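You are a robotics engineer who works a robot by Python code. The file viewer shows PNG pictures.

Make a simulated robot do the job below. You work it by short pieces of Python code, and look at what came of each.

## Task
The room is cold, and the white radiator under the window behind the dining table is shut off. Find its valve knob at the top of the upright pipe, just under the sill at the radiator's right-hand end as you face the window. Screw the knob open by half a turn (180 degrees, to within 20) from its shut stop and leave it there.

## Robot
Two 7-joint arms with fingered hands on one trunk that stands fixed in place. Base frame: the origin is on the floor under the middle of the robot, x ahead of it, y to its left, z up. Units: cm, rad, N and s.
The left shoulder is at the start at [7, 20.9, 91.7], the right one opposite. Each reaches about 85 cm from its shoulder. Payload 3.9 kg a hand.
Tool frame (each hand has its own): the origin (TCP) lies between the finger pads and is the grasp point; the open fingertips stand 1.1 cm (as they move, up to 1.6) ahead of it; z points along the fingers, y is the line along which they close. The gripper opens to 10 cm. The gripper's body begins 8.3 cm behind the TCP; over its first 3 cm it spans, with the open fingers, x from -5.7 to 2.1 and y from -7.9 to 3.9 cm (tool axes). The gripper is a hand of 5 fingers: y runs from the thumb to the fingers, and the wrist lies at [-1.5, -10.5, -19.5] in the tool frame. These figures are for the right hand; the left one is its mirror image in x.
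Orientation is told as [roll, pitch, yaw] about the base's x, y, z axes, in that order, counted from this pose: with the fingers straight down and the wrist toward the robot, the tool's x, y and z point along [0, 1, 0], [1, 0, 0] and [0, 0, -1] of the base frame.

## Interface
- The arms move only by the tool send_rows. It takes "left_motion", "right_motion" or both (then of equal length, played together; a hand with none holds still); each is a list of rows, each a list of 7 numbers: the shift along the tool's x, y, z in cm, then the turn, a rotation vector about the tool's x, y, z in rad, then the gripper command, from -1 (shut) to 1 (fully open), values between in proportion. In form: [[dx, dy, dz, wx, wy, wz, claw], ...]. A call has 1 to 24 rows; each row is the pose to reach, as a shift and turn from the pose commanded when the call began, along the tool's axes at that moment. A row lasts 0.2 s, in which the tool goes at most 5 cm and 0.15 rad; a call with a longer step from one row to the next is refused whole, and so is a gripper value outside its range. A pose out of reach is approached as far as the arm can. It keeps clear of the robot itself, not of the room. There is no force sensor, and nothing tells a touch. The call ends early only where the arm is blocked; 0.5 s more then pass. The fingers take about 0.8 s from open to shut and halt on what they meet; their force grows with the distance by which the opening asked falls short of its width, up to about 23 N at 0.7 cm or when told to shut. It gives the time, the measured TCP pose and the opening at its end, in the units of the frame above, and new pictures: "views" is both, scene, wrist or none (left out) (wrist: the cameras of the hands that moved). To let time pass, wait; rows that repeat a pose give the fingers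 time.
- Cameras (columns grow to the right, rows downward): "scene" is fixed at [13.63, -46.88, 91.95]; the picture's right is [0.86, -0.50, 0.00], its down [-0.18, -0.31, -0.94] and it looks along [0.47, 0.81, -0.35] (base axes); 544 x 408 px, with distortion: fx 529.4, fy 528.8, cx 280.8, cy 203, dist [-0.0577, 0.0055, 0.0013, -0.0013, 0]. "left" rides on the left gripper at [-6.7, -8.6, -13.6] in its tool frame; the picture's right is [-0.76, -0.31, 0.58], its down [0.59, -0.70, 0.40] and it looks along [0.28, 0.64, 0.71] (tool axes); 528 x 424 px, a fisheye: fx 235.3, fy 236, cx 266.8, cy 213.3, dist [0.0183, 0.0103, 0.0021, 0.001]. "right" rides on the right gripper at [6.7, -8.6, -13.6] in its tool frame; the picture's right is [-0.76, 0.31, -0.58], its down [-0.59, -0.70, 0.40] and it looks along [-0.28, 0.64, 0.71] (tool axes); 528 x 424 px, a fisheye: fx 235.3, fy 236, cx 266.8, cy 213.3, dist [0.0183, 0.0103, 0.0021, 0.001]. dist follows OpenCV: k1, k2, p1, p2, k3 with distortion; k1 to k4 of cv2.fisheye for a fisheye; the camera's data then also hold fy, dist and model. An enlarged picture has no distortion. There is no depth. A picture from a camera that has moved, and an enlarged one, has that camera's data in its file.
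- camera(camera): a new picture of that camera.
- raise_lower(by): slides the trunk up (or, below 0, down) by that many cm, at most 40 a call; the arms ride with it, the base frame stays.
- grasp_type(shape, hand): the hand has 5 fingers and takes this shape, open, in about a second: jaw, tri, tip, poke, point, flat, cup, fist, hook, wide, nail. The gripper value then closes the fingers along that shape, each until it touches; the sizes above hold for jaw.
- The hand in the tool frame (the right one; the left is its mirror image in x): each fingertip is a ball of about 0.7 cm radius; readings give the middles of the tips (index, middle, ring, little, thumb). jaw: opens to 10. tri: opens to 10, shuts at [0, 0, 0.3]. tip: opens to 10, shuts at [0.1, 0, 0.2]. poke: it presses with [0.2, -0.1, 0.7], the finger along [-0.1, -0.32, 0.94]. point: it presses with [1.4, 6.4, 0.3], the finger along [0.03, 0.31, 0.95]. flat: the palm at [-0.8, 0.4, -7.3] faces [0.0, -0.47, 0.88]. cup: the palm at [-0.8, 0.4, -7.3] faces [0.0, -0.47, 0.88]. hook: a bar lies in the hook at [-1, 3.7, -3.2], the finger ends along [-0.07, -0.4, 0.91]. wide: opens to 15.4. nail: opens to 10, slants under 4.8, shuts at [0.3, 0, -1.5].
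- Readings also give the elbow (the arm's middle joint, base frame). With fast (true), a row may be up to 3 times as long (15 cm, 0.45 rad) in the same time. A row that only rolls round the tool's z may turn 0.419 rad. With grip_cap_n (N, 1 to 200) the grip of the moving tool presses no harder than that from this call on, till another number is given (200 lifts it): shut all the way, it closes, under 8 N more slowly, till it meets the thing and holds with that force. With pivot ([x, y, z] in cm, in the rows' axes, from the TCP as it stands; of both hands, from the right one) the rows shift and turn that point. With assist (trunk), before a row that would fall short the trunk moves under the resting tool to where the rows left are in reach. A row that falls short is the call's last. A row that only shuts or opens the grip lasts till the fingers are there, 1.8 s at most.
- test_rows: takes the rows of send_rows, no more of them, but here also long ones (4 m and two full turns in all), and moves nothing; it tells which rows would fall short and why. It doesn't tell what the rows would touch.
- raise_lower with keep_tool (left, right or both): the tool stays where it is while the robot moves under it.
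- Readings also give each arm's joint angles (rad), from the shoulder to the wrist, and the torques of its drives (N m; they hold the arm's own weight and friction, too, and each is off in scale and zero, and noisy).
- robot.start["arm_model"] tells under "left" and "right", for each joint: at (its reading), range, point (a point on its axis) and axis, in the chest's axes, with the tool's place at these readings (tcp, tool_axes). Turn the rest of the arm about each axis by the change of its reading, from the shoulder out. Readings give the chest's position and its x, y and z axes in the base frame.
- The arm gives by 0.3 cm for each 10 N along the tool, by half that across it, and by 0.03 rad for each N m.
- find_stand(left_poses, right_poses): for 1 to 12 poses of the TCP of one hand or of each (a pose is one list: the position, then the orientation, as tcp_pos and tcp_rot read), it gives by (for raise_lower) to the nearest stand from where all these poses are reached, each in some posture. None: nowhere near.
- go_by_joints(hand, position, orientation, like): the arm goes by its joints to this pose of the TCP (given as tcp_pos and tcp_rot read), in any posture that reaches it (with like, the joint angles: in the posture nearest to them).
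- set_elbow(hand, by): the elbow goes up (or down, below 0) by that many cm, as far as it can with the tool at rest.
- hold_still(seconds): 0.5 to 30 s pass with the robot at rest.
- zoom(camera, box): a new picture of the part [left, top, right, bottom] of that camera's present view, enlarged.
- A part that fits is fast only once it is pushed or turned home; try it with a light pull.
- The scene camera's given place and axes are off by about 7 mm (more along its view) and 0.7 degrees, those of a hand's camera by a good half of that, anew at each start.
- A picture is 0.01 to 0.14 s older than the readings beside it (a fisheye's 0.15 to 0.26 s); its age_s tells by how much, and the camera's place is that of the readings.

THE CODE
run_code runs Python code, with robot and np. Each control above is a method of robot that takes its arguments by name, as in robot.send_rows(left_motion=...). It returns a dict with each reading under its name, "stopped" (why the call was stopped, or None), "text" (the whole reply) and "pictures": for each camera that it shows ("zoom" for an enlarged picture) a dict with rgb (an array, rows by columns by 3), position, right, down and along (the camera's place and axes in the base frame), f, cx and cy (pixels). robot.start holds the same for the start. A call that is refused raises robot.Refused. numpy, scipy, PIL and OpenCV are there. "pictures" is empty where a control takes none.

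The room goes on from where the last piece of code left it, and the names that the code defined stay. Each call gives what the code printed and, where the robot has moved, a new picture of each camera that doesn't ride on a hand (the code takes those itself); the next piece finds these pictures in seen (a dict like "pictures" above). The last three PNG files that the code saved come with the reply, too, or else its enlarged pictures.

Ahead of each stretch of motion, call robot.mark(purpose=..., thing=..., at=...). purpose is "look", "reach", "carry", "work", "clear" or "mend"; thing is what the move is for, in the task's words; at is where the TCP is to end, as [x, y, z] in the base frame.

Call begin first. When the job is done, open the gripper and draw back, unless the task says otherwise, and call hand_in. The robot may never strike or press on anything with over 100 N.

Request:
begin()

```text
The code runs in /workdir/runs/start0.
t: 0.0
left_tcp_pos: [39.28, 31.65, 63.42]
left_tcp_rot: [0.0, -0.001, 0.205]
left_gripper_width: 9.99
left_shape: jaw
left_fingertips: [[-0.59, 5.53, 0.07], [1.11, 5.76, 0.42], [2.79, 5.85, 0.05], [4.32, 5.44, -2.16], [0.02, -5.87, 0.27]]
left_joint angles: [2.615, 0.003, -0.412, 2.51, -0.653, 0.665, 0.237]
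left_joint torques: [7.7, -3.05, -1.56, -1.95, 0.21, 0.64, -0.05]
left_elbow: [23.59, 22.26, 115.03]
right_tcp_pos: [47.87, -13.78, 74.18]
right_tcp_rot: [0.0, -0.001, 0.203]
right_gripper_width: 10.0
right_shape: jaw
right_fingertips: [[0.63, 5.54, -0.04], [-1.04, 5.68, 0.44], [-2.73, 5.67, 0.07], [-4.3, 5.37, -2.13], [-0.03, -5.88, 0.28]]
right_joint angles: [2.606, 0.878, 0.55, 2.302, 1.058, 0.888, -2.157]
right_joint torques: [11.51, -3.28, 7.51, -4.11, -0.46, -0.45, 0.08]
right_elbow: [19.1, -41.77, 107.28]
trunk travel left (down, up): [-55.8, 28.2]
chest position: [0.08, -0.0, 91.81]
chest axes: [[1.0, 0.0, 0.0], [0.0, 1.0, 0.0], [0.0, 0.0, 1.0]]
at 0 s; pictures: scene
```

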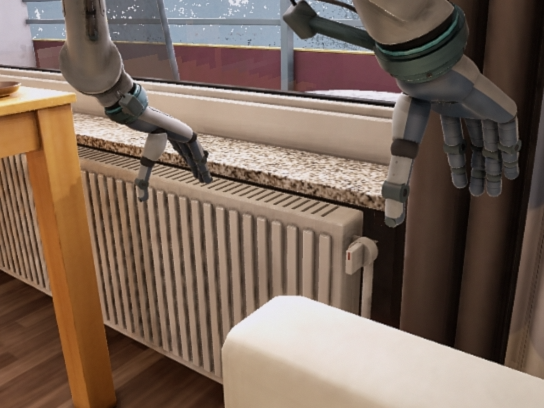

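```python
from PIL import Image
import json
print({k:v for k,v in robot.start.items() if k not in('pictures','text')})
z=robot.zoom(camera='scene',box=[320,215,410,300])
Image.fromarray(z['pictures']['zoom']['rgb']).save('z.png')
l=robot.camera(camera='left'); r=robot.camera(camera='right')
Image.fromarray(l['pictures']['left']['rgb']).save('l.png')
Image.fromarray(r['pictures']['right']['rgb']).save('r.png')
for p in (z['pictures']['zoom'],l['pictures']['left'],r['pictures']['right']):
    print({k:v for k,v in p.items() if k!='rgb'}, p['rgb'].shape)
```

```text
{'stopped': None, 't': 0.0, 'left_tcp_pos': [39.28, 31.65, 63.42], 'left_tcp_rot': [0.0, -0.001, 0.205], 'left_gripper_width': 9.99, 'left_shape': 'jaw', 'left_fingertips': [[-0.59, 5.53, 0.07], [1.11, 5.76, 0.42], [2.79, 5.85, 0.05], [4.32, 5.44, -2.16], [0.02, -5.87, 0.27]], 'left_joint angles': [2.615, 0.003, -0.412, 2.51, -0.653, 0.665, 0.237], 'left_joint torques': [7.7, -3.05, -1.56, -1.95, 0.21, 0.64, -0.05], 'left_elbow': [23.59, 22.26, 115.03], 'right_tcp_pos': [47.87, -13.78, 74.18], 'right_tcp_rot': [0.0, -0.001, 0.203], 'right_gripper_width': 10.0, 'right_shape': 'jaw', 'right_fingertips': [[0.63, 5.54, -0.04], [-1.04, 5.68, 0.44], [-2.73, 5.67, 0.07], [-4.3, 5.37, -2.13], [-0.03, -5.88, 0.28]], 'right_joint angles': [2.606, 0.878, 0.55, 2.302, 1.058, 0.888, -2.157], 'right_joint torques': [11.51, -3.28, 7.51, -4.11, -0.46, -0.45, 0.08], 'right_elbow': [19.1, -41.77, 107.28], 'trunk travel left (down, up)': [-55.8, 28.2], 'chest position': [0.08, -0.0, 91.81], 'chest axes': [[1.0, 0.0, 0.0], [0.0, 1.0, 0.0], [0.0, 0.0, 1.0]], 'arm_model': {'left': {'at': [2.61485, 0.00419, -0.41155, 2.50943, -0.6531, 0.66532, 0.23771], 'range': [[-1.15192, 2.96706], [-0.40143, 2.56563], [-2.56563, 2.56563], [0.03491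, 2.51327], [-2.86234, 2.86234], [-2.86234, 2.86234], [-3.00197, 3.00197]], 'point': [[7.0, 13.95, 0.0], [7.0, 20.87, 0.0], [11.35, 20.91, 7.47], [23.83, 22.18, 23.54], [27.28, 25.66, 13.48], [28.7, 31.0, -8.75], [31.94, 31.67, -13.14]], 'axis': [[0.0, -1.0, 0.0], [-0.8645, 0.0, 0.5027], [-0.5027, -0.0043, -0.8645], [-0.3478, 0.9165, 0.1977], [-0.0621, -0.233, 0.9705], [-0.2841, -0.918, 0.2769], [-0.5894, -0.1216, 0.7987]], 'slides': [False, False, False, False, False, False, False], 'tcp': [39.31, 31.65, -28.24], 'tool_axes': [[-0.2022, 0.9793, -0.0001], [0.9793, 0.2022, 0.0], [0.0, -0.0001, -1.0]]}, 'right': {'at': [2.60578, 0.87773, 0.55013, 2.30226, 1.05802, 0.8889, -2.15688], 'range': [[-1.15192, 2.96706], [-0.40143, 2.56563], [-2.56563, 2.56563], [0.03491, 2.51327], [-2.86234, 2.86234], [-2.86234, 2.86234], [-3.00197, 3.00197]], 'point': [[7.0, -13.95, 0.0], [7.0, -20.87, 0.0], [9.82, -27.52, 4.75], [19.18, -42.05, 15.56], [26.94, -34.87, 11.93], [37.95, -17.4, 2.0], [41.19, -16.73, -2.4]], 'axis': [[0.0, -1.0, 0.0], [0.8599, 0.0, -0.5105], [0.3262, -0.7693, 0.5494], [-0.1147, 0.5446, 0.8308], [0.4804, 0.7624, -0.4335], [-0.367, 0.4136, -0.8332], [0.5889, 0.1227, -0.7988]], 'slides': [False, False, False, False, False, False, False], 'tcp': [47.94, -13.78, -17.5], 'tool_axes': [[-0.2031, 0.9792, 0.0007], [0.9792, 0.2031, -0.0003], [-0.0004, 0.0006, -1.0]]}}}
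{'position': array([ 13.63, -46.88,  91.95]), 'right': array([ 0.864 , -0.5035,  0.    ]), 'down': array([-0.1779, -0.3052, -0.9355]), 'along': array([ 0.471 ,  0.8083, -0.3533]), 'f': 2534.3, 'cx': -133.0, 'cy': -57.5, 'age_s': 0.012} (410, 544, 3)
{'position': array([32.08, 23.34, 77.17]), 'right': array([-0.1475, -0.8035, -0.5767]), 'down': array([-0.8069,  0.435 , -0.3998]), 'along': array([ 0.5721,  0.4063, -0.7125]), 'f': 235.3, 'cx': 266.8, 'cy': 213.3, 'fy': 236.0, 'dist': array([0.0183, 0.0103, 0.0021, 0.001 ]), 'model': 'fisheye', 'age_s': 0.183} (424, 528, 3)
{'position': array([38.27, -8.92, 87.78]), 'right': array([ 0.4544, -0.6792,  0.5764]), 'down': array([-0.5689, -0.7192, -0.399 ]), 'along': array([ 0.6855, -0.1466, -0.7131]), 'f': 235.3, 'cx': 266.8, 'cy': 213.3, 'fy': 236.0, 'dist': array([0.0183, 0.0103, 0.0021, 0.001 ]), 'model': 'fisheye', 'age_s': 0.188} (424, 528, 3)
at 0 s; pictures: z.png, l.png, r.png
```

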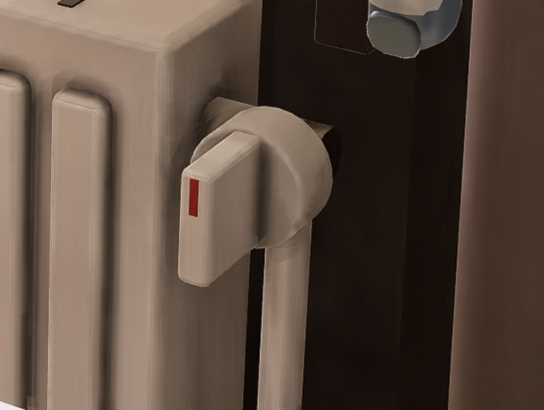

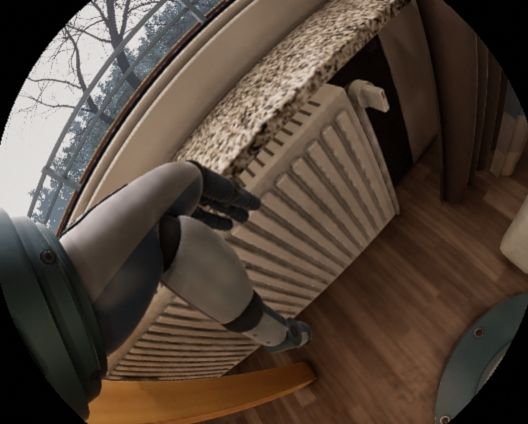

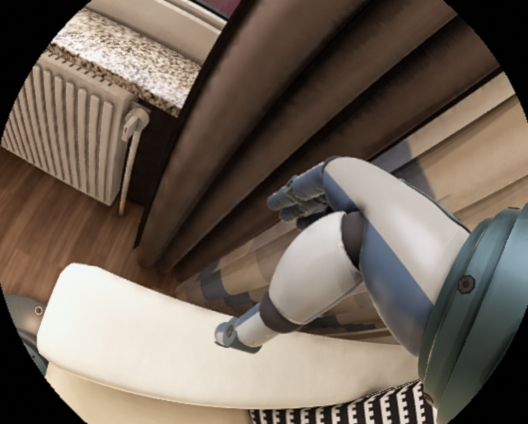

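```python
zs=z['pictures']['zoom']
zl=robot.zoom(camera='left',box=[335,62,405,132])['pictures']['zoom']
zr=robot.zoom(camera='right',box=[100,88,170,158])['pictures']['zoom']
Image.fromarray(zl['rgb']).save('zl.png');Image.fromarray(zr['rgb']).save('zr.png')
for p in (zl,zr):
    print({k:v for k,v in p.items() if k!='rgb'}, p['rgb'].shape)
sc=robot.camera(camera='scene')['pictures']['scene']
print({k:v for k,v in sc.items() if k!='rgb'})
Image.fromarray(sc['rgb']).resize((1088,816),Image.LANCZOS).save('sc.png')
```

```text
{'position': array([32.08, 23.34, 77.17]), 'right': array([-0.1475, -0.8035, -0.5767]), 'down': array([-0.8069,  0.435 , -0.3998]), 'along': array([ 0.5721,  0.4063, -0.7125]), 'f': 1108.9, 'cx': -336.3, 'cy': 935.7, 'age_s': 0.183} (528, 528, 3)
{'position': array([38.27, -8.92, 87.78]), 'right': array([ 0.4544, -0.6792,  0.5764]), 'down': array([-0.5689, -0.7192, -0.399 ]), 'along': array([ 0.6855, -0.1466, -0.7131]), 'f': 1052.6, 'cx': 993.8, 'cy': 768.6, 'age_s': 0.188} (528, 528, 3)
{'position': array([ 13.63, -46.88,  91.95]), 'right': array([ 0.864 , -0.5035,  0.    ]), 'down': array([-0.1779, -0.3052, -0.9355]), 'along': array([ 0.471 ,  0.8083, -0.3533]), 'f': 529.4, 'cx': 280.8, 'cy': 203.0, 'fy': 528.8, 'dist': array([-0.0577,  0.0055,  0.0013, -0.0013,  0.    ]), 'model': 'radial', 'age_s': 0.012}
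at 0 s; pictures: zl.png, zr.png, sc.png
```

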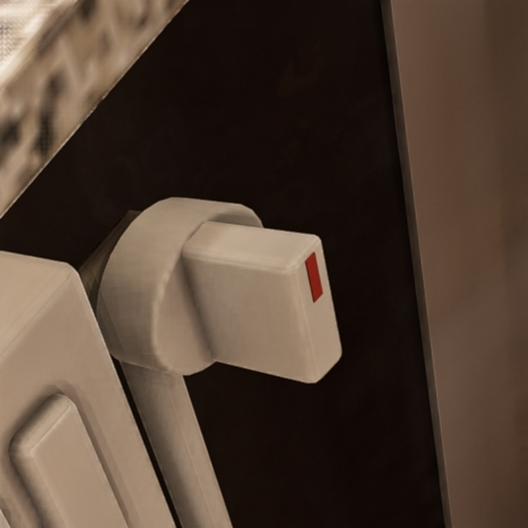

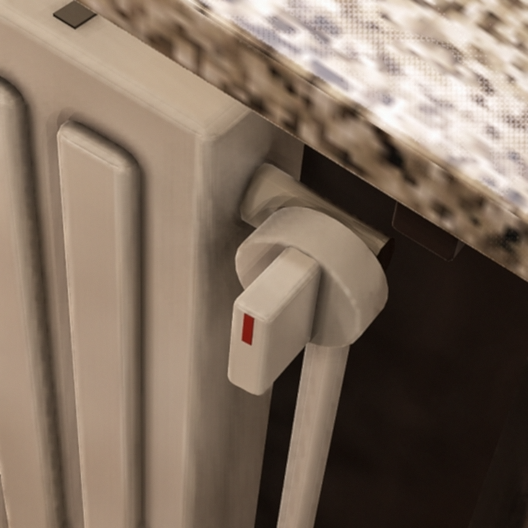

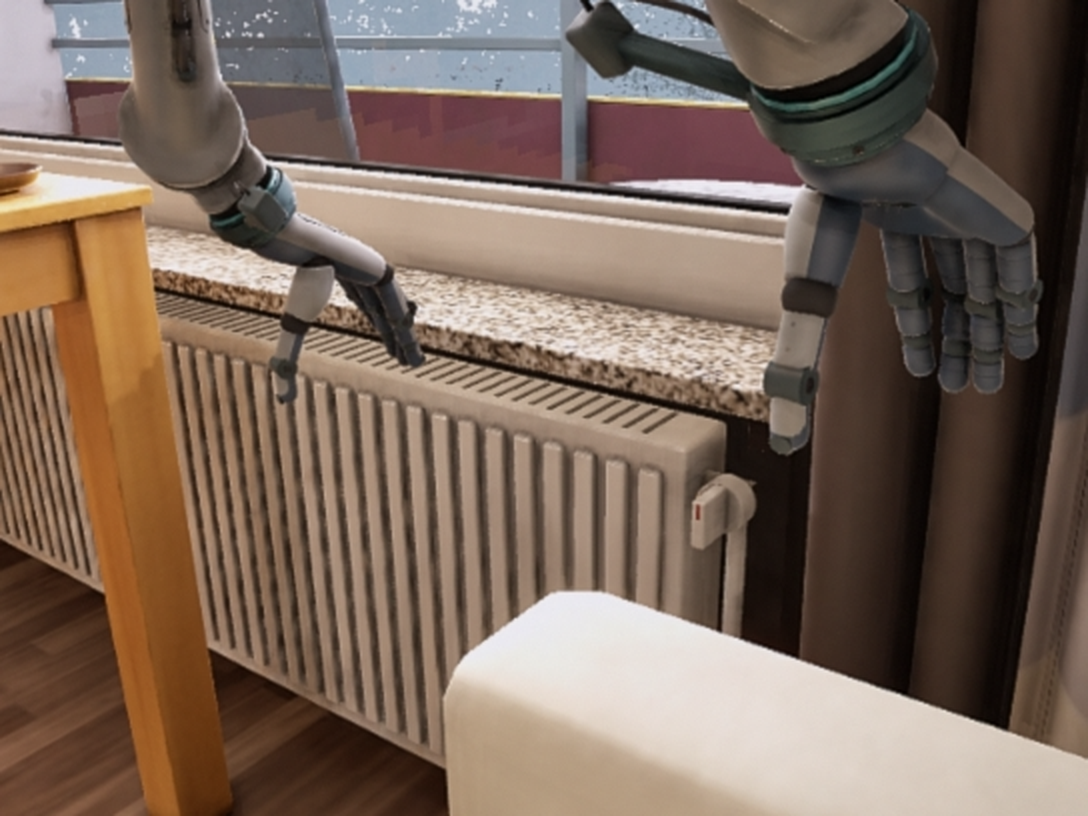

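```python
import cv2
np.set_printoptions(precision=2,suppress=True)
def ray(p,u,v):
    if 'model' in p:
        K=np.array([[p['f'],0,p['cx']],[0,p['fy'],p['cy']],[0,0,1.]])
        pt=np.array([[[u,v]]],float)
        if p['model']=='fisheye': x,y=cv2.fisheye.undistortPoints(pt,K,np.array(p['dist'],float))[0,0]
        else: x,y=cv2.undistortPoints(pt,K,np.array(p['dist'],float))[0,0]
    else:
        x=(u-p['cx'])/p['f'];y=(v-p['cy'])/p['f']
    d=x*np.array(p['right'])+y*np.array(p['down'])+np.array(p['along'])
    return np.array(p['position'],float),d/np.linalg.norm(d)
def tri(obs):
    A=np.zeros((3,3));b=np.zeros(3);R=[]
    for p,u,v in obs:
        o,d=ray(p,u,v);M=np.eye(3)-np.outer(d,d);A+=M;b+=M@o;R.append((o,M))
    X=np.linalg.solve(A,b)
    return X,np.array([np.linalg.norm(M@(X-o)) for o,M in R])
def proj(p,X):
    X=np.atleast_2d(X).astype(float)
    c=(X-p['position'])@np.array([p['right'],p['down'],p['along']]).T
    if 'model' in p:
        K=np.array([[p['f'],0,p['cx']],[0,p['fy'],p['cy']],[0,0,1.]])
        if p['model']=='fisheye': return cv2.fisheye.projectPoints(c[None],np.zeros(3),np.zeros(3),K,np.array(p['dist'],float))[0][0]
        return cv2.projectPoints(c,np.zeros(3),np.zeros(3),K,np.array(p['dist'],float))[0][:,0]
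    return np.c_[c[:,0]/c[:,2]*p['f']+p['cx'],c[:,1]/c[:,2]*p['f']+p['cy']]
pts={'red':((193.5,197),(314.5,277),(247.5,329)),
'fTL':((181,172),(296,268),(233,305)),'fTR':((208,178),(320,236),(265,319)),
'fBL':((178,279),(316,384),(228,382)),'fBR':((207,288),(343,355),(261,396)),
'bTL':((234,131),(182,252),(286,247)),'bTR':((261,137),(205,222),(319,262))}
for k,(a,b,c) in pts.items():
    print(k,*tri([(zs,*a),(zl,*b),(zr,*c)]),'| hands',*tri([(zl,*b),(zr,*c)]))
print('rad corner',tri([(zs,163,50),(zr,207,137)]))
L=l['pictures']['left'];Rr=r['pictures']['right']
Image.fromarray(L['rgb']).resize((1056,848),Image.LANCZOS).save('l2.png')
Image.fromarray(Rr['rgb']).resize((1056,848),Image.LANCZOS).save('r2.png')
```

```text
red [60.56 13.75 53.6 ] [1.03 0.35 0.71] | hands [59.92 13.93 53.56] [0.11 0.11]
fTL [60.34 14.19 54.37] [1.03 0.35 0.71] | hands [59.72 14.37 54.31] [0.12 0.12]
fTR [60.83 13.37 54.4 ] [1.02 0.33 0.72] | hands [60.18 13.55 54.37] [0.12 0.12]
fBL [60.44 14.24 50.34] [1.02 0.35 0.71] | hands [59.83 14.42 50.32] [0.13 0.13]
fBR [60.96 13.31 50.31] [1.02 0.37 0.69] | hands [60.32 13.5  50.32] [0.08 0.08]
bTL [63.7  15.77 54.36] [1.13 0.37 0.8 ] | hands [62.99 15.93 54.28] [0.15 0.15]
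bTR [64.24 14.9  54.36] [1.1  0.36 0.77] | hands [63.54 15.07 54.29] [0.13 0.13]
rad corner (array([61.48, 16.76, 58.11]), array([0.73, 0.73]))
at 0 s; pictures: l2.png, r2.png
```

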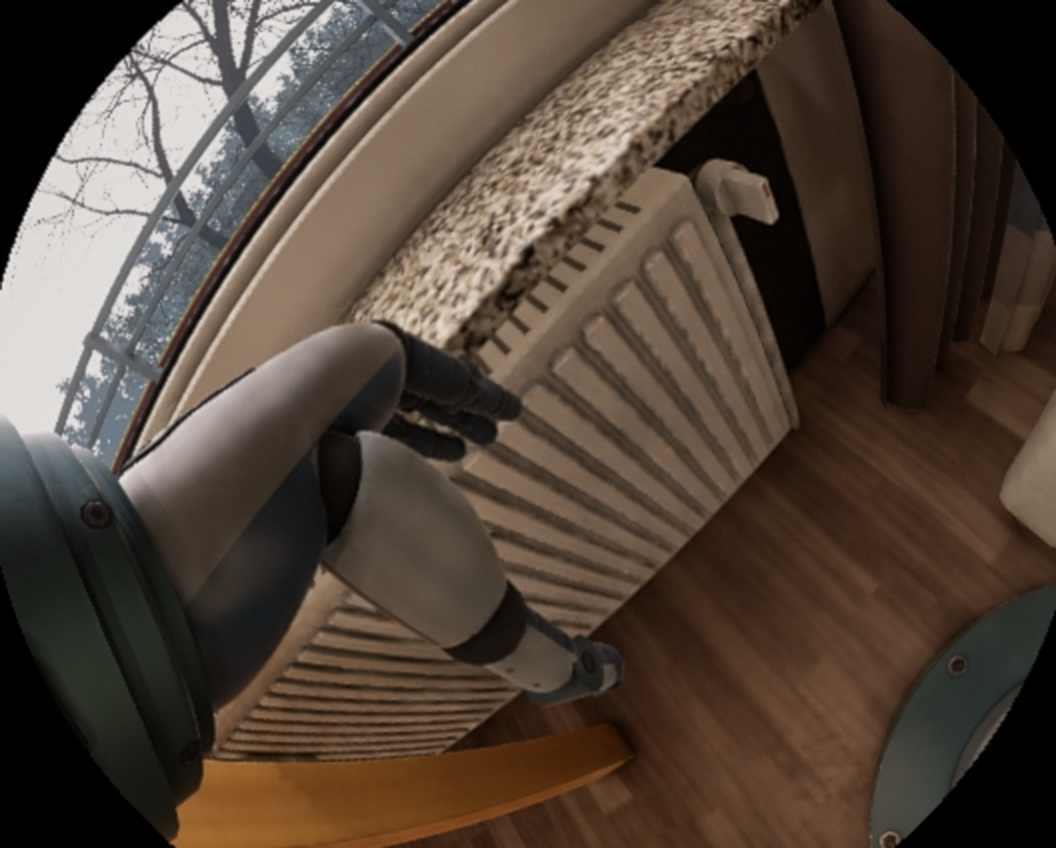

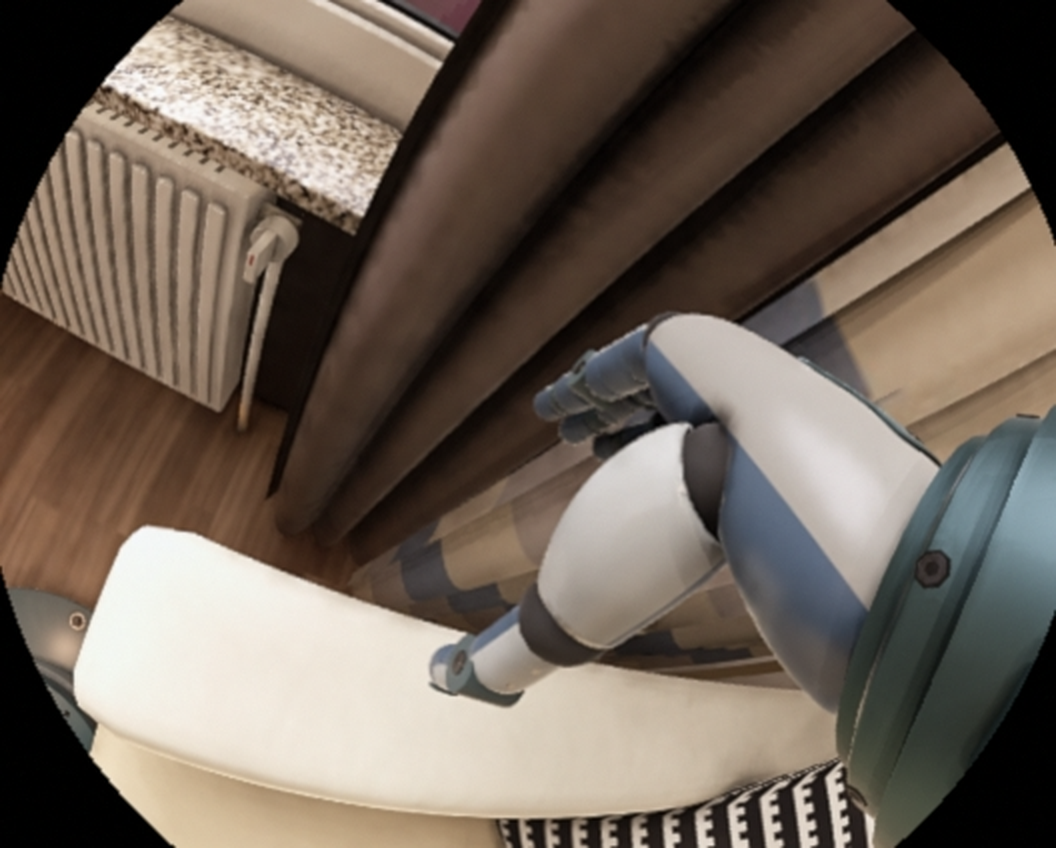

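```python
def onz(p,u,v,zz):
    o,d=ray(p,u,v);t=(zz-o[2])/d[2];return o+t*d
h=lambda a,b:((a+.5)/2-.5,(b+.5)/2-.5)
# radiator top front edge & bottom
print('rad top corner',tri([(L,*h(690,178)),(Rr,*h(246,205)),(sc,*h(682,452))]))
print('rad bottom corner',tri([(L,*h(791,428)),(Rr,*h(220,410))]))
print('pipe foot',tri([(L,*h(796,428)),(Rr,*h(241,431))]))
for q in [(682,452),(500,404),(350,363),(165,318)]: print('top edge',onz(sc,*h(*q),58.1))
print('curtain foot', onz(L,*h(885,405),0),onz(Rr,*h(270,497),0), tri([(L,*h(885,405)),(Rr,*h(270,497))]))
print('curtain fold', tri([(L,*h(905,408)),(Rr,*h(293,533))]))
print('armrest', tri([(sc,*h(560,592)),(Rr,*h(140,527))]),tri([(sc,*h(608,594)),(Rr,*h(190,531))]),tri([(sc,*h(450,690)),(Rr,*h(78,660))]))
print('table leg foot',onz(L,*h(634,757),0),onz(L,*h(615,725),0),onz(sc,*h(232,810),0))
a=robot.zoom(camera='scene',box=[0,60,200,210])['pictures']['zoom'];Image.fromarray(a['rgb']).save('a.png')
b=robot.zoom(camera='left',box=[250,0,450,200])['pictures']['zoom'];Image.fromarray(b['rgb']).save('b.png')
c=robot.zoom(camera='right',box=[30,20,230,220])['pictures']['zoom'];Image.fromarray(c['rgb']).save('c.png')
```

```text
rad top corner (array([62.28, 18.3 , 56.58]), array([0.31, 0.91, 1.07]))
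rad bottom corner (array([62.  , 18.57, 11.35]), array([0.05, 0.05]))
pipe foot (array([66.43, 16.86, -0.09]), array([0.28, 0.28]))
top edge [61.91 16.6  58.1 ]
top edge [54.2  33.97 58.1 ]
top edge [46.43 52.29 58.1 ]
top edge [33.34 79.56 58.1 ]
curtain foot [62.91  1.28  0.  ] [61.78  3.45  0.  ] (array([60.56,  2.77,  5.35]), array([0.21, 0.21]))
curtain fold (array([62.5 , -3.71, -6.47]), array([0.65, 0.65]))
armrest (array([39.16, -1.96, 61.42]), array([0.45, 0.45])) (array([41.06, -3.94, 61.69]), array([0.45, 0.45])) (array([31.52, -4.03, 58.93]), array([0.32, 0.32]))
table leg foot [22.75 59.91  0.  ] [28.88 62.24  0.  ] [30.36 62.44  0.  ]
at 0 s; pictures: a.png, b.png, c.png
```

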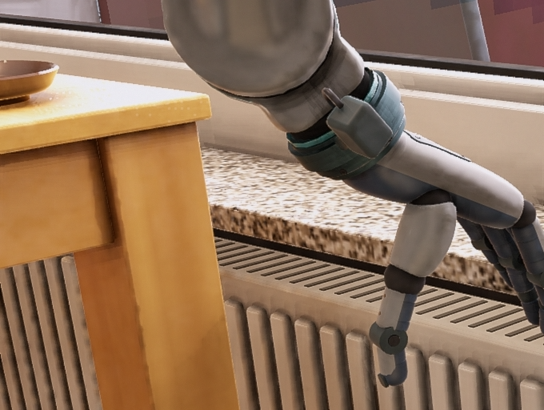

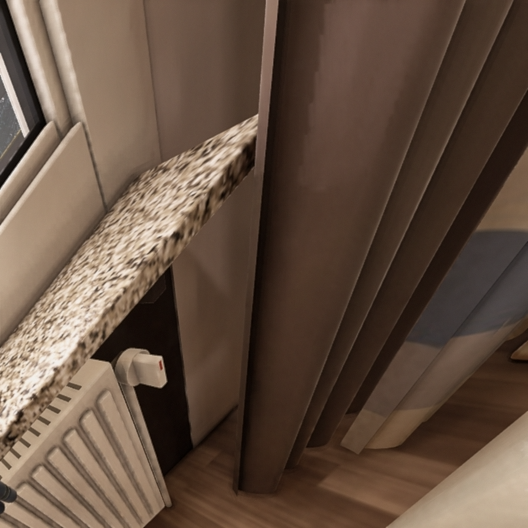

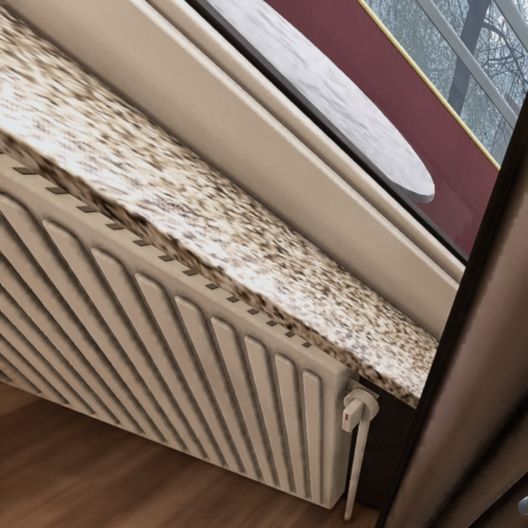

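```python
yaw=np.radians(24.5)
n=np.array([np.cos(yaw),np.sin(yaw),0]);t=np.array([-np.sin(yaw),np.cos(yaw),0]);up=np.array([0,0,1.])
K=np.array([60.0,13.96,52.33])
W=np.array([n,t,up])
tw=lambda X:(np.array(X)-K)@W.T
fw=lambda w:K+np.array(w)@W
for zz in (60,62,64):
    print('z',zz)
    print(' right far edge',[tw(onz(Rr,*h(*q),zz))[:2] for q in [(140,527),(190,531),(300,575),(430,620),(700,680)]])
    print(' right near edge',[tw(onz(Rr,*h(*q),zz))[:2] for q in [(120,548),(76,690),(100,728),(300,795),(500,818)]])
    print(' scene',[tw(onz(sc,*h(*q),zz))[:2] for q in [(450,680),(470,655),(555,592),(605,594),(800,660),(1080,752)]])
print('left low',[tw(ray(b,*q)[0]) for q in [(388,527)]],[ray(b,*q)[1]@W.T for q in [(388,527),(527,412)]])
for q in [(238,490),(275,492),(290,468),(325,447),(342,447),(360,455),(400,447)]:
    print('curtain foot',q,[tw(onz(b,*q,zz))[:2] for zz in (0,3,5)])
# vertical edges of the curtain seen from above
def vline(obs):
    A=[];bb=[]
    for p,u,v in obs:
        o,d=ray(p,u,v);m=np.array([-d[1],d[0]]);m/=np.linalg.norm(m);A.append(m);bb.append(m@o[:2])
    X=np.linalg.lstsq(np.array(A),np.array(bb),rcond=None)[0];return tw([*X,52.3]),np.array(A)@X-bb
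print('curtain edge',vline([(b,258,115),(b,245,320),(c,440,335),(c,400,460),(sc,*h(812,420)),(sc,*h(800,640))]))
aa=robot.zoom(camera='right',box=[0,200,220,420])['pictures']['zoom'];Image.fromarray(aa['rgb']).save('a.png')
bb_=robot.zoom(camera='left',box=[380,100,528,300])['pictures']['zoom'];Image.fromarray(bb_['rgb']).save('b.png')
cc=robot.zoom(camera='scene',box=[200,200,544,408])['pictures']['zoom'];Image.fromarray(cc['rgb']).save('c.png')
```

```text
z 60
 right far edge [array([-25.6 ,  -5.11]), array([-24.61,  -7.8 ]), array([-24.48, -14.51]), array([-24.55, -22.91]), array([-24.91, -50.21])]
 right near edge [array([-27.11,  -4.54]), array([-34.85,  -4.93]), array([-36.18,  -6.65]), array([-36.51, -17.51]), array([-36.62, -30.18])]
 scene [array([-33.78,  -5.36]), array([-31.47,  -4.76]), array([-23.64,  -4.66]), array([-22.15,  -7.17]), array([-21.89, -19.22]), array([-21.47, -33.05])]
z 62
 right far edge [array([-25.86,  -5.59]), array([-24.94,  -8.09]), array([-24.83, -14.32]), array([-24.89, -22.12]), array([-25.22, -47.44])]
 right near edge [array([-27.26,  -5.06]), array([-34.44,  -5.42]), array([-35.68,  -7.02]), array([-35.99, -17.1 ]), array([-36.09, -28.86])]
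 scene [array([-35.88,  -7.29]), array([-33.72,  -6.72]), array([-26.38,  -6.63]), array([-24.98,  -8.98]), array([-24.74, -20.28]), array([-24.34, -33.24])]
z 64
 right far edge [array([-26.13,  -6.07]), array([-25.28,  -8.38]), array([-25.17, -14.12]), array([-25.23, -21.32]), array([-25.53, -44.68])]
 right near edge [array([-27.42,  -5.59]), array([-34.04,  -5.92]), array([-35.18,  -7.4 ]), array([-35.46, -16.69]), array([-35.56, -27.53])]
 scene [array([-37.99,  -9.22]), array([-35.97,  -8.69]), array([-29.12,  -8.6 ]), array([-27.81, -10.79]), array([-27.59, -21.34]), array([-27.22, -33.44])]
left low [array([-21.52,  20.11,  24.84])] [array([-0.05, -0.45, -0.89]), array([-0.04, -0.66, -0.75])]
curtain foot (238, 490) [array([ -2.62, -13.38]), array([ -3.36, -12.07]), array([ -3.85, -11.21])]
curtain foot (275, 492) [array([ -8.59, -16.81]), array([ -9.09, -15.38]), array([ -9.43, -14.42])]
curtain foot (290, 468) [array([ -6.97, -23.85]), array([ -7.54, -22.14]), array([ -7.91, -21.  ])]
curtain foot (325, 447) [array([ -8.65, -31.61]), array([ -9.15, -29.6 ]), array([ -9.49, -28.26])]
curtain foot (342, 447) [array([-10.9 , -32.74]), array([-11.31, -30.69]), array([-11.59, -29.32])]
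curtain foot (360, 455) [array([-14.22, -32.05]), array([-14.5 , -30.02]), array([-14.69, -28.67])]
curtain foot (400, 447) [array([-17.66, -36.14]), array([-17.81, -33.95]), array([-17.91, -32.49])]
curtain edge (array([-1.81, -9.86, -0.03]), array([ 0.13,  0.55, -1.86, -1.03,  1.03,  1.64]))
at 0 s; pictures: a.png, b.png, c.png
```

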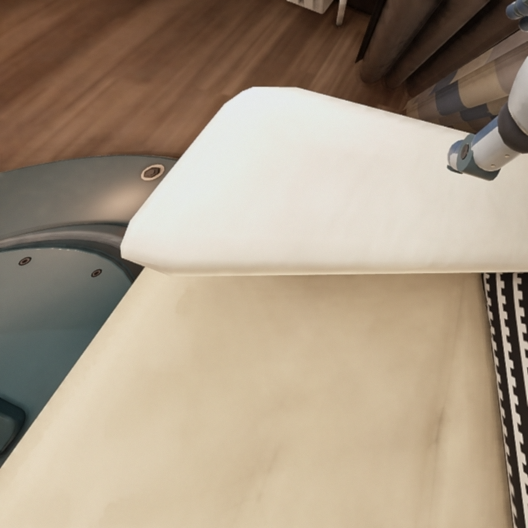

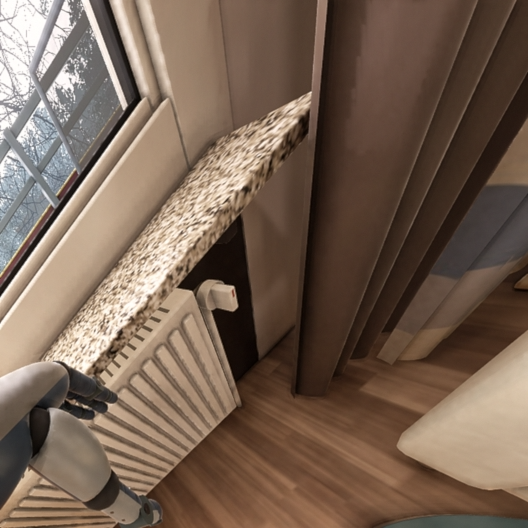

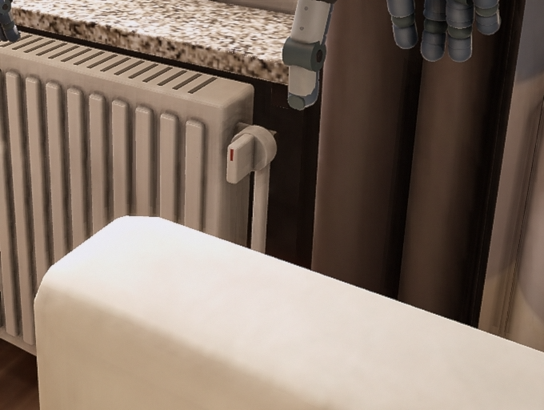

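```python
from scipy.spatial.transform import Rotation as Ro
from scipy.optimize import least_squares
AM=robot.start['arm_model']
R0=np.array([[0,1,0],[1,0,0],[0,0,-1.]]).T
def rpy2R(r): return Ro.from_euler('xyz',r).as_matrix()@R0
def R2rpy(R): return Ro.from_matrix(R@R0.T).as_euler('xyz')
def fk(q,chest,hand='left'):
    m=AM[hand];R=np.eye(3);p=np.zeros(3);P=[]
    for i in range(7):
        a=np.array(m['axis'][i]);a=a/np.linalg.norm(a);c=np.array(m['point'][i])
        P.append(R@c+p+chest)
        Ri=Ro.from_rotvec(a*(q[i]-m['at'][i])).as_matrix()
        p=p+R@(c-Ri@c);R=R@Ri
    return R@np.array(m['tcp'])+p+chest,R@np.array(m['tool_axes']).T,np.array(P)
chest0=np.array(robot.start['chest position'])
q0=np.array(robot.start['left_joint angles'])
print(fk(q0,chest0)[:2], rpy2R(robot.start['left_tcp_rot']))
lim=np.array(AM['left']['range'])
def grip(phi,psi,ang,off=(1.9,0,0.6)):
    Rb=np.c_[-up,t,n]   # x down, y left, z into the wall
    R=Ro.from_rotvec(t*np.radians(phi)).as_matrix()@Rb@Ro.from_rotvec([-np.radians(psi),0,0]).as_matrix()
    T=Ro.from_rotvec(-n*np.radians(ang)).as_matrix()
    return K+T@(np.array(off)@W),T@R
for psi in (0,10,-10):
    p,R=grip(35,psi,0);print(psi,'wrist',tw(p+R@[1.5,-10.5,-19.5]),'cam',tw(p+R@[-6.7,-8.6,-13.6]))
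p,R=grip(35,10,90);print('wrist at 90',tw(p+R@[1.5,-10.5,-19.5]))
# sill front edge
for q in [(0,128),(200,262),(415,408)]: pass
def edge_t(obs):
    A=[];bb=[]
    for p,u,v in obs:
        o,d=ray(p,u,v);o=tw(o)[[0,2]];d=(W@d)[[0,2]];m=np.array([-d[1],d[0]]);m/=np.linalg.norm(m);A.append(m);bb.append(m@o)
    X=np.linalg.lstsq(np.array(A),np.array(bb),rcond=None)[0];return X,np.array(A)@X-bb
print('sill lower front edge',edge_t([(sc,*h(760,421)),(sc,*h(500,366)),(zl,0,218),(zl,188,0),(zr,300,140),(zr,527,278)]))
a=robot.zoom(camera='scene',box=[40,0,240,210])['pictures']['zoom'];Image.fromarray(a['rgb']).save('a.png')
a=robot.zoom(camera='scene',box=[270,0,544,240])['pictures']['zoom'];Image.fromarray(a['rgb']).save('b.png')
```

```text
(array([39.36, 31.67, 63.57]), array([[-0.2 ,  0.98, -0.  ],
       [ 0.98,  0.2 ,  0.  ],
       [ 0.  , -0.  , -1.  ]])) [[-0.2   0.98  0.  ]
 [ 0.98  0.2   0.  ]
 [ 0.    0.   -1.  ]]
0 wrist [-14.93 -10.5   10.56] cam [-5.4  -8.6  13.89]
10 wrist [-13.2  -13.73   9.34] cam [ -4.   -10.83  12.91]
-10 wrist [-16.18  -6.95  11.43] cam [-6.45 -6.11 14.63]
wrist at 90 [-13.2    9.34  13.73]
sill lower front edge (array([-3.22, 12.29]), array([-0.24,  0.16,  0.12,  0.1 , -0.04, -0.1 ]))
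at 0 s; pictures: a.png, b.png
```

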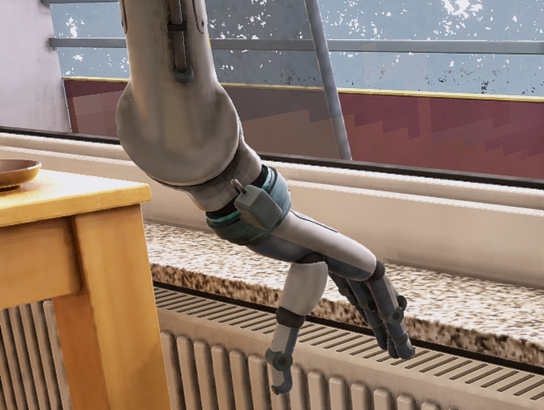

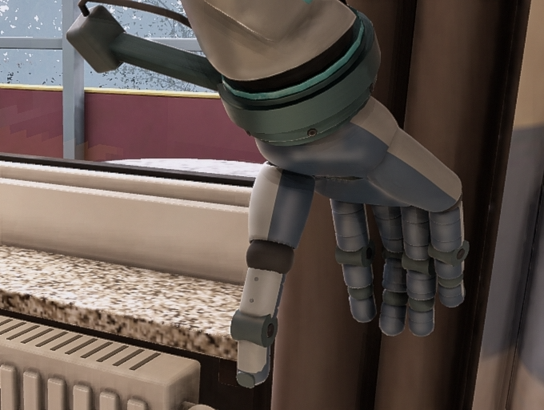

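```python
S2=robot.zoom(camera='scene',box=[270,130,420,242])['pictures']['zoom']
L2=robot.zoom(camera='left',box=[270,0,410,140])['pictures']['zoom']
R2=robot.zoom(camera='right',box=[70,20,200,150])['pictures']['zoom']
def warp(p,G):
    uv=proj(p,G.reshape(-1,3)).reshape(*G.shape[:2],2).astype(np.float32)
    return cv2.remap(p['rgb'],uv[...,0],uv[...,1],cv2.INTER_LINEAR)
def grid(zz,n0=-8,n1=18,t0=-14,t1=16,s=0.05):
    N,T=np.meshgrid(np.arange(n1,n0,-s),np.arange(t1,t0,-s),indexing='ij')
    return K+N[...,None]*n+T[...,None]*t+zz*up
def hp(im):
    g=cv2.cvtColor(im,cv2.COLOR_RGB2GRAY).astype(np.float32);return cv2.GaussianBlur(g,(0,0),3)-cv2.GaussianBlur(g,(0,0),15)
for zz in np.arange(9,18.1,1):
    G=grid(zz);A=hp(warp(L2,G));B=hp(warp(R2,G))
    r_=cv2.matchTemplate(A,B[170:330,130:330],cv2.TM_CCOEFF_NORMED);_,mx,_,loc=cv2.minMaxLoc(r_)
    print(zz,round(mx,2),'dt,dn',(130-loc[0])*.05,(170-loc[1])*.05)
G=grid(14.5)
Image.fromarray(np.hstack([warp(p,G) for p in (L2,R2,S2)])).save('a.png')
Image.fromarray(np.hstack([L2['rgb'],R2['rgb']])).save('b.png')
Image.fromarray(S2['rgb']).save('c.png')
```

```text
9.0 0.37 dt,dn -7.0 2.35
10.0 0.41 dt,dn -4.8500000000000005 1.9500000000000002
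11.0 0.59 dt,dn -2.6500000000000004 1.5
12.0 0.82 dt,dn -0.55 0.9
13.0 0.97 dt,dn 1.4500000000000002 0.15000000000000002
14.0 0.78 dt,dn 3.35 -0.65
15.0 0.48 dt,dn 5.15 -1.55
16.0 0.35 dt,dn -2.6500000000000004 -2.75
17.0 0.49 dt,dn 0.25 -3.7
18.0 0.58 dt,dn 1.05 -4.7
at 0 s; pictures: a.png, b.png, c.png
```

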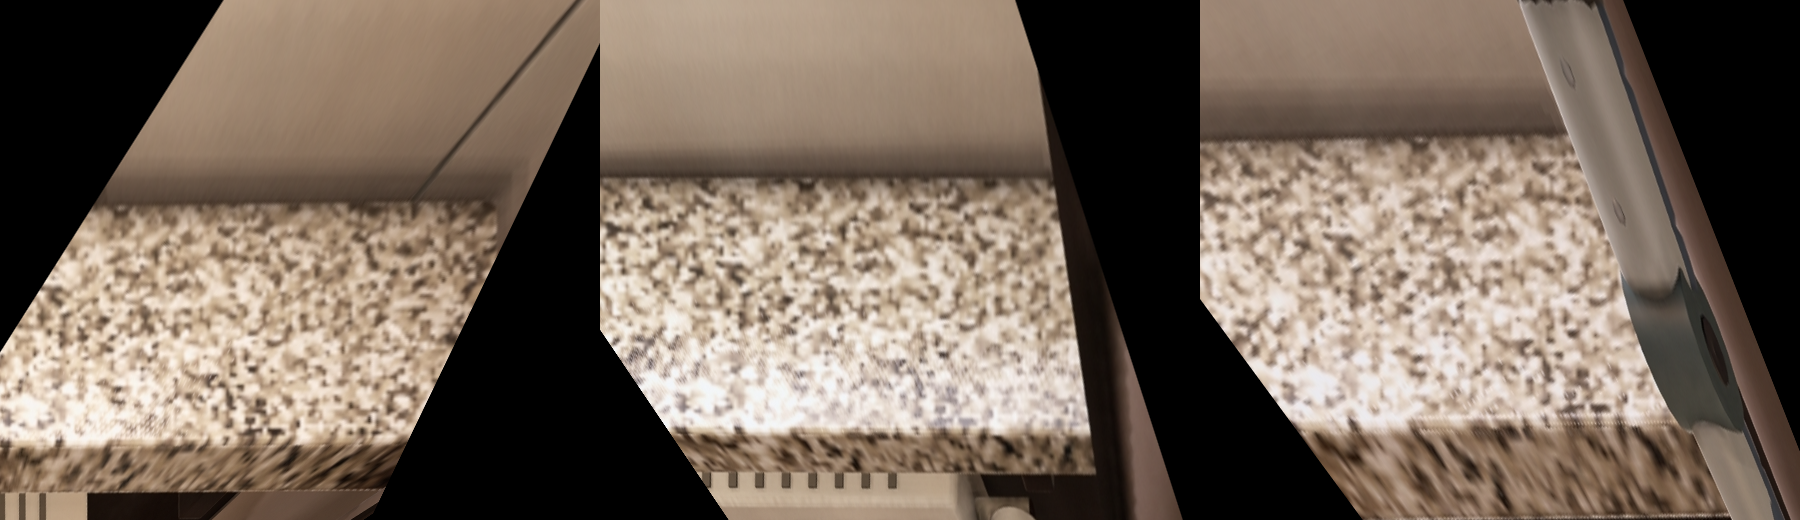

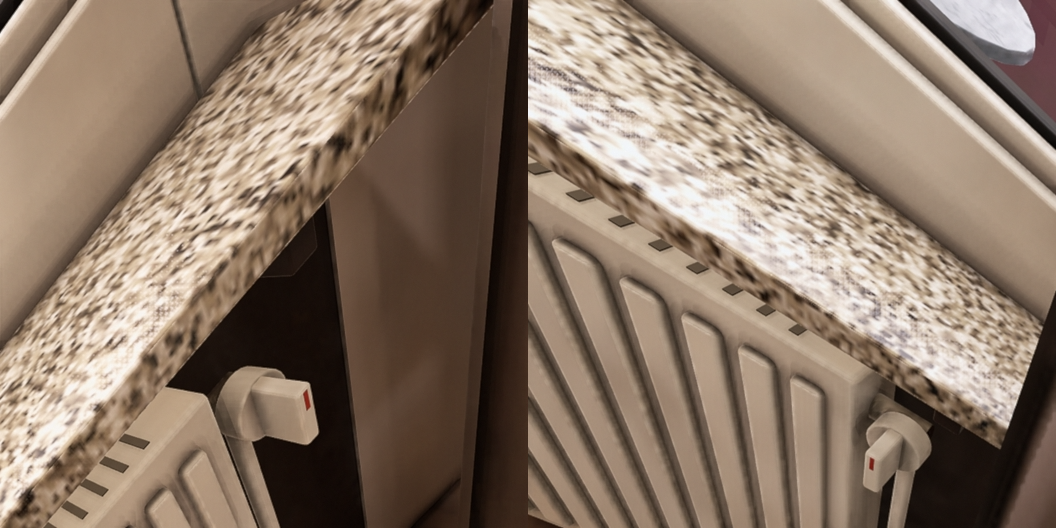

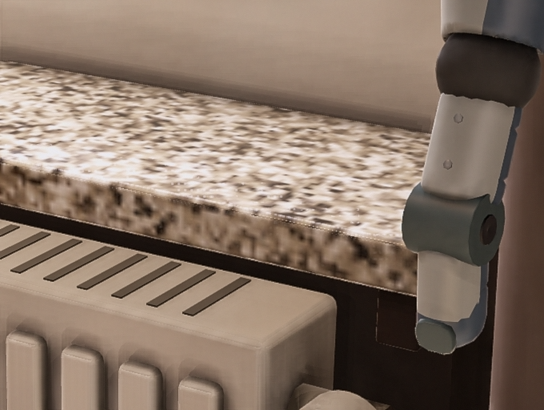

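```python
def sdbox(P,lo,hi,r=0):
    lo=np.array(lo)+r;hi=np.array(hi)-r
    d=np.maximum(lo-P,P-hi);return np.linalg.norm(np.maximum(d,0),axis=-1)+np.minimum(d.max(-1),0)-r
def obst(Pw):
    return {'arm':sdbox(Pw,[-36.6,-100,-60],[-24.2,-4.6,9.8],2.0),
     'cur':np.minimum(np.linalg.norm(Pw[:,:2]-[-4.3,-15.7],axis=1)-5.6,sdbox(Pw,[-10.5,-100,-60],[0,-16,200])),
     'sill':sdbox(Pw,[-1.2,-30,10.2],[20,200,12.8]),
     'rad':sdbox(Pw,[2.4,3.0,-42],[12,200,5.9]),
     'table':sdbox(Pw,[-120,50,-60],[-6,200,25])}
def body(q,chest):
    p,R,P=fk(q,chest);w=P[5];S=[(w,4.6)]
    for s in np.linspace(0.1,1,12): S.append((w+(P[4]-w)*s,3.5+0.9*s))
    S.append((P[3],6))
    a=R@np.array([-0.0,0.6,0.8])
    for s in (4,6,8): S.append((w+a*s,3.8))
    S.append((p+R@(np.array([-6.7,-8.6,-13.6])-1.2*np.array([.28,.64,.71])),2.5))
    return np.array([s[0] for s in S]),np.array([s[1] for s in S])
def clear(q,chest):
    C,r=body(q,chest);return {k:round(float((v-r).min()),1) for k,v in obst(tw(C)).items()}
def swivel(P):
    s,e,w=P[1],P[3],P[5];a=(w-s)/np.linalg.norm(w-s);u=up-a*(a@up);u/=np.linalg.norm(u);v=np.cross(up,a);v/=np.linalg.norm(v)
    return np.degrees(np.arctan2((e-s)@v,(e-s)@u))   # 0 up, 90 out to the left
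def ik(p,R,chest,qi,sw=None,wq=0.02):
    def f(q):
        pp,RR,P=fk(q,chest)
        r=[*(pp-p),*(20*Ro.from_matrix(RR@R.T).as_rotvec()),*(wq*(q-qi))]
        if sw is not None: r.append(0.02*(swivel(P)-sw))
        return r
    s=least_squares(f,np.clip(qi,lim[:,0]+1e-3,lim[:,1]-1e-3),bounds=(lim[:,0],lim[:,1]))
    return s.x,np.linalg.norm(s.fun[:6])
print('now swivel',swivel(fk(q0,chest0)[2]),clear(q0,chest0))
for phi,psi in [(25,0),(30,0),(30,-8),(35,-8),(40,-8),(35,-12)]:
  for sw in (20,70):
    p,R=grip(phi,psi,0);q,e=ik(p,R,chest0+[0,0,-6],q0,sw)
    print(phi,psi,sw,round(e,2),q,clear(q,chest0+[0,0,-6]))
for phi,psi in [(30,-8),(35,-8)]:
    poses=[[*grip(phi,psi,a)[0],*R2rpy(grip(phi,psi,a)[1])] for a in range(0,181,30)]
    print(robot.find_stand(left_poses=poses)['text'])
```

```text
now swivel -12.225553956258159 {'arm': 27.7, 'cur': 31.7, 'sill': 15.5, 'rad': 22.7, 'table': 17.7}
25 0 20 0.0 [ 1.7  -0.29  0.35  1.21  0.94  1.79  0.21] {'arm': 3.2, 'cur': -0.6, 'sill': 4.5, 'rad': 11.9, 'table': 36.5}
25 0 70 0.0 [ 1.38  0.12  1.03  1.21 -0.2   2.41 -0.35] {'arm': 3.2, 'cur': -0.6, 'sill': 4.5, 'rad': 11.9, 'table': 26.7}
30 0 20 0.0 [ 1.75 -0.27  0.36  1.23  1.01  1.73  0.16] {'arm': 3.9, 'cur': -1.2, 'sill': 3.5, 'rad': 11.5, 'table': 36.5}
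30 0 70 0.0 [ 1.41  0.14  1.04  1.23 -0.1   2.36 -0.38] {'arm': 3.9, 'cur': -1.2, 'sill': 3.5, 'rad': 11.5, 'table': 26.3}
30 -8 20 0.0 [ 1.82 -0.22  0.37  1.4   0.94  1.59  0.32] {'arm': 3.0, 'cur': 1.2, 'sill': 4.6, 'rad': 11.0, 'table': 35.9}
30 -8 70 0.0 [ 1.44  0.24  1.03  1.4  -0.09  2.23 -0.25] {'arm': 2.9, 'cur': 1.2, 'sill': 4.6, 'rad': 11.0, 'table': 23.7}
35 -8 20 0.0 [ 1.86 -0.2   0.39  1.42  1.03  1.52  0.26] {'arm': 4.2, 'cur': 0.7, 'sill': 3.7, 'rad': 10.6, 'table': 35.8}
35 -8 70 0.0 [ 1.47  0.26  1.04  1.42  0.02  2.17 -0.27] {'arm': 4.2, 'cur': 0.7, 'sill': 3.7, 'rad': 10.6, 'table': 23.4}
40 -8 20 0.0 [ 1.89 -0.18  0.4   1.42  1.12  1.46  0.19] {'arm': 5.7, 'cur': 0.4, 'sill': 2.9, 'rad': 10.2, 'table': 35.6}
40 -8 70 0.0 [ 1.5   0.27  1.06  1.42  0.12  2.12 -0.31] {'arm': 5.7, 'cur': 0.4, 'sill': 2.9, 'rad': 10.2, 'table': 23.1}
35 -12 20 0.0 [ 1.89 -0.17  0.39  1.49  0.98  1.45  0.34] {'arm': 3.9, 'cur': 1.9, 'sill': 4.2, 'rad': 10.4, 'table': 35.4}
35 -12 70 0.0 [ 1.49  0.31  1.04  1.49  0.02  2.1  -0.22] {'arm': 3.9, 'cur': 1.9, 'sill': 4.2, 'rad': 10.4, 'table': 22.1}
by: -20.0
by: -20.0
at 0 s; pictures: scene
```

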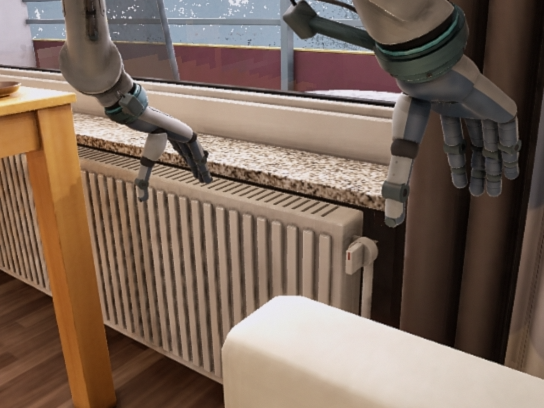

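```python
# views rectified to the wall plane n = -4, to read the curtain's edge
def wgrid(nn,t0=-35,t1=10,z0=-53,z1=30,s=0.1):
    Z,T=np.meshgrid(np.arange(z1,z0,-s),np.arange(t1,t0,-s),indexing='ij')
    return K+nn*n+T[...,None]*t+Z[...,None]*up
G=wgrid(-4)
ims=[]
for p in (L,Rr,sc):
    im=warp(p,G).copy();im=np.clip((im/255.)**0.6*255,0,255).astype(np.uint8)
    for tt in range(-30,11,5):
        x=int((10-tt)/.1);cv2.line(im,(x,0),(x,12),(0,255,0),1);cv2.putText(im,str(tt),(x-8,26),0,0.4,(0,255,0),1)
    ims.append(im)
Image.fromarray(np.hstack(ims)).save('a.png')
print([tw(p['position']) for p in (L,Rr,sc)])
def rows_to(poses,p0,Rc):
    return [[*(Rc.T@(p-p0)),*Ro.from_matrix(Rc.T@R).as_rotvec(),g] for p,R,g in poses]
p0=np.array(robot.start['left_tcp_pos']);Rs=rpy2R(robot.start['left_tcp_rot'])
phi,psi=35,-10
pp,RR=grip(phi,psi,0)
print('turn to grip',np.degrees(np.linalg.norm(Ro.from_matrix(Rs.T@RR).as_rotvec())))
poses=[(pp-6*n,RR,0)]+[(*grip(phi,psi,a),0) for a in range(0,181,15)]
print(robot.test_rows(left_motion=rows_to(poses,p0,Rs))['text'])
for dz in (-8,-14,-20):
    q=q0;print(dz)
    q,e=ik(pp,RR,chest0+[0,0,dz],q0,30)
    for a in range(0,181,20):
        q,e=ik(*grip(phi,psi,a),chest0+[0,0,dz],q,30);print(a,round(e,2),q,clear(q,chest0+[0,0,dz]))
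```

```text
[array([-21.52,  20.11,  24.84]), array([-29.26, -11.81,  35.45]), array([-67.42, -36.13,  39.62])]
turn to grip 108.65460734034758
left hand would fall short: row 10 (row 10: the arm would meet the robot's body; short by 0.1 cm and 3.211 rad; another posture of the arm reaches the last pose; with assist the robot looks for a place from which the rows are in reach)
left fingertips at the last pose, as now bent (base frame): [[65.0, 10.2, 51.8], [64.5, 9.9, 53.4], [63.4, 9.2, 54.6], [61.0, 8.1, 54.6], [58.8, 19.7, 51.3]]
-8
0 0.0 [ 1.88 -0.06  0.52  1.5   0.83  1.63  0.2 ] {'arm': 4.1, 'cur': 1.3, 'sill': 3.9, 'rad': 10.5, 'table': 32.4}
20 0.0 [1.97 0.05 0.5  1.68 0.81 1.34 0.65] {'arm': 5.4, 'cur': 6.8, 'sill': 4.6, 'rad': 9.6, 'table': 30.5}
40 0.0 [2.02 0.16 0.45 1.82 0.61 1.1  1.13] {'arm': 7.7, 'cur': 9.4, 'sill': 4.3, 'rad': 9.1, 'table': 28.2}
60 0.0 [2.02 0.25 0.39 1.9  0.22 0.98 1.67] {'arm': 10.3, 'cur': 11.8, 'sill': 3.4, 'rad': 9.0, 'table': 25.6}
80 0.0 [ 1.96  0.33  0.33  1.91 -0.26  1.04  2.18] {'arm': 12.8, 'cur': 13.7, 'sill': 3.4, 'rad': 7.5, 'table': 22.9}
100 0.0 [ 1.84  0.37  0.31  1.85 -0.68  1.23  2.55] {'arm': 14.9, 'cur': 14.9, 'sill': 6.1, 'rad': 7.0, 'table': 20.5}
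120 0.0 [ 1.69  0.37  0.33  1.73 -1.    1.49  2.8 ] {'arm': 15.7, 'cur': 15.1, 'sill': 9.8, 'rad': 7.0, 'table': 19.3}
140 0.0 [ 1.53  0.32  0.36  1.56 -1.21  1.8   2.97] {'arm': 15.1, 'cur': 14.4, 'sill': 9.5, 'rad': 7.0, 'table': 19.9}
160 0.88 [ 1.26  0.42  0.69  1.37 -1.52  1.93  3.  ] {'arm': 12.5, 'cur': 12.7, 'sill': 10.3, 'rad': 7.6, 'table': 17.0}
180 2.58 [ 1.23  0.17  0.5   1.19 -1.56  2.48  3.  ] {'arm': 9.0, 'cur': 11.1, 'sill': 11.8, 'rad': 8.5, 'table': 23.6}
-14
0 0.0 [ 2.04 -0.01  0.57  1.61  0.86  1.67  0.12] {'arm': 4.1, 'cur': 1.3, 'sill': 3.9, 'rad': 10.5, 'table': 30.3}
20 0.0 [2.13 0.1  0.54 1.78 0.88 1.36 0.55] {'arm': 5.4, 'cur': 6.8, 'sill': 4.6, 'rad': 9.6, 'table': 28.0}
40 0.0 [2.19 0.21 0.47 1.91 0.72 1.09 1.02] {'arm': 7.7, 'cur': 9.4, 'sill': 4.3, 'rad': 9.1, 'table': 25.6}
60 0.0 [2.2  0.29 0.4  2.   0.36 0.93 1.58] {'arm': 10.3, 'cur': 11.8, 'sill': 3.4, 'rad': 9.0, 'table': 23.2}
80 0.0 [ 2.15  0.36  0.32  2.03 -0.15  0.96  2.14] {'arm': 12.8, 'cur': 13.7, 'sill': 3.4, 'rad': 7.5, 'table': 20.9}
100 0.0 [ 2.04  0.4   0.29  2.   -0.6   1.16  2.54] {'arm': 14.9, 'cur': 14.9, 'sill': 6.1, 'rad': 7.0, 'table': 18.9}
120 0.0 [ 1.89  0.41  0.3   1.91 -0.93  1.45  2.79] {'arm': 15.7, 'cur': 15.1, 'sill': 10.0, 'rad': 7.0, 'table': 17.9}
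140 0.0 [ 1.73  0.36  0.33  1.77 -1.17  1.78  2.94] {'arm': 15.1, 'cur': 14.4, 'sill': 9.2, 'rad': 7.0, 'table': 18.7}
160 0.14 [ 1.52  0.41  0.51  1.6  -1.42  2.    3.  ] {'arm': 13.1, 'cur': 12.8, 'sill': 8.9, 'rad': 7.0, 'table': 17.8}
180 1.1 [ 1.42  0.24  0.5   1.41 -1.56  2.45  3.  ] {'arm': 9.6, 'cur': 10.6, 'sill': 10.0, 'rad': 7.5, 'table': 22.3}
-20
0 0.0 [2.18 0.04 0.61 1.67 0.9  1.72 0.02] {'arm': 4.1, 'cur': 1.3, 'sill': 3.9, 'rad': 10.5, 'table': 27.8}
20 0.0 [2.28 0.15 0.57 1.83 0.96 1.39 0.43] {'arm': 5.4, 'cur': 6.8, 'sill': 4.6, 'rad': 9.6, 'table': 25.1}
40 0.0 [2.36 0.25 0.5  1.97 0.86 1.08 0.89] {'arm': 7.7, 'cur': 9.4, 'sill': 4.3, 'rad': 9.1, 'table': 22.5}
60 0.0 [2.39 0.33 0.41 2.07 0.54 0.87 1.45] {'arm': 10.3, 'cur': 11.8, 'sill': 3.4, 'rad': 9.0, 'table': 20.2}
80 0.0 [2.35 0.39 0.32 2.12 0.01 0.86 2.08] {'arm': 12.8, 'cur': 13.7, 'sill': 3.4, 'rad': 7.5, 'table': 18.3}
100 0.0 [ 2.25  0.43  0.27  2.11 -0.49  1.06  2.55] {'arm': 14.9, 'cur': 14.9, 'sill': 6.1, 'rad': 7.0, 'table': 16.7}
120 0.0 [ 2.1   0.43  0.27  2.05 -0.85  1.37  2.81] {'arm': 15.7, 'cur': 15.1, 'sill': 10.5, 'rad': 7.0, 'table': 16.2}
140 0.0 [ 1.94  0.39  0.3   1.93 -1.1   1.72  2.96] {'arm': 15.1, 'cur': 14.4, 'sill': 9.6, 'rad': 7.0, 'table': 17.3}
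160 0.05 [ 1.74  0.4   0.42  1.78 -1.33  2.01  3.  ] {'arm': 13.1, 'cur': 12.8, 'sill': 8.8, 'rad': 7.0, 'table': 17.7}
180 0.46 [ 1.59  0.33  0.52  1.62 -1.53  2.36  3.  ] {'arm': 9.9, 'cur': 10.5, 'sill': 9.2, 'rad': 7.2, 'table': 20.1}
at 0 s; pictures: scene, a.png
```

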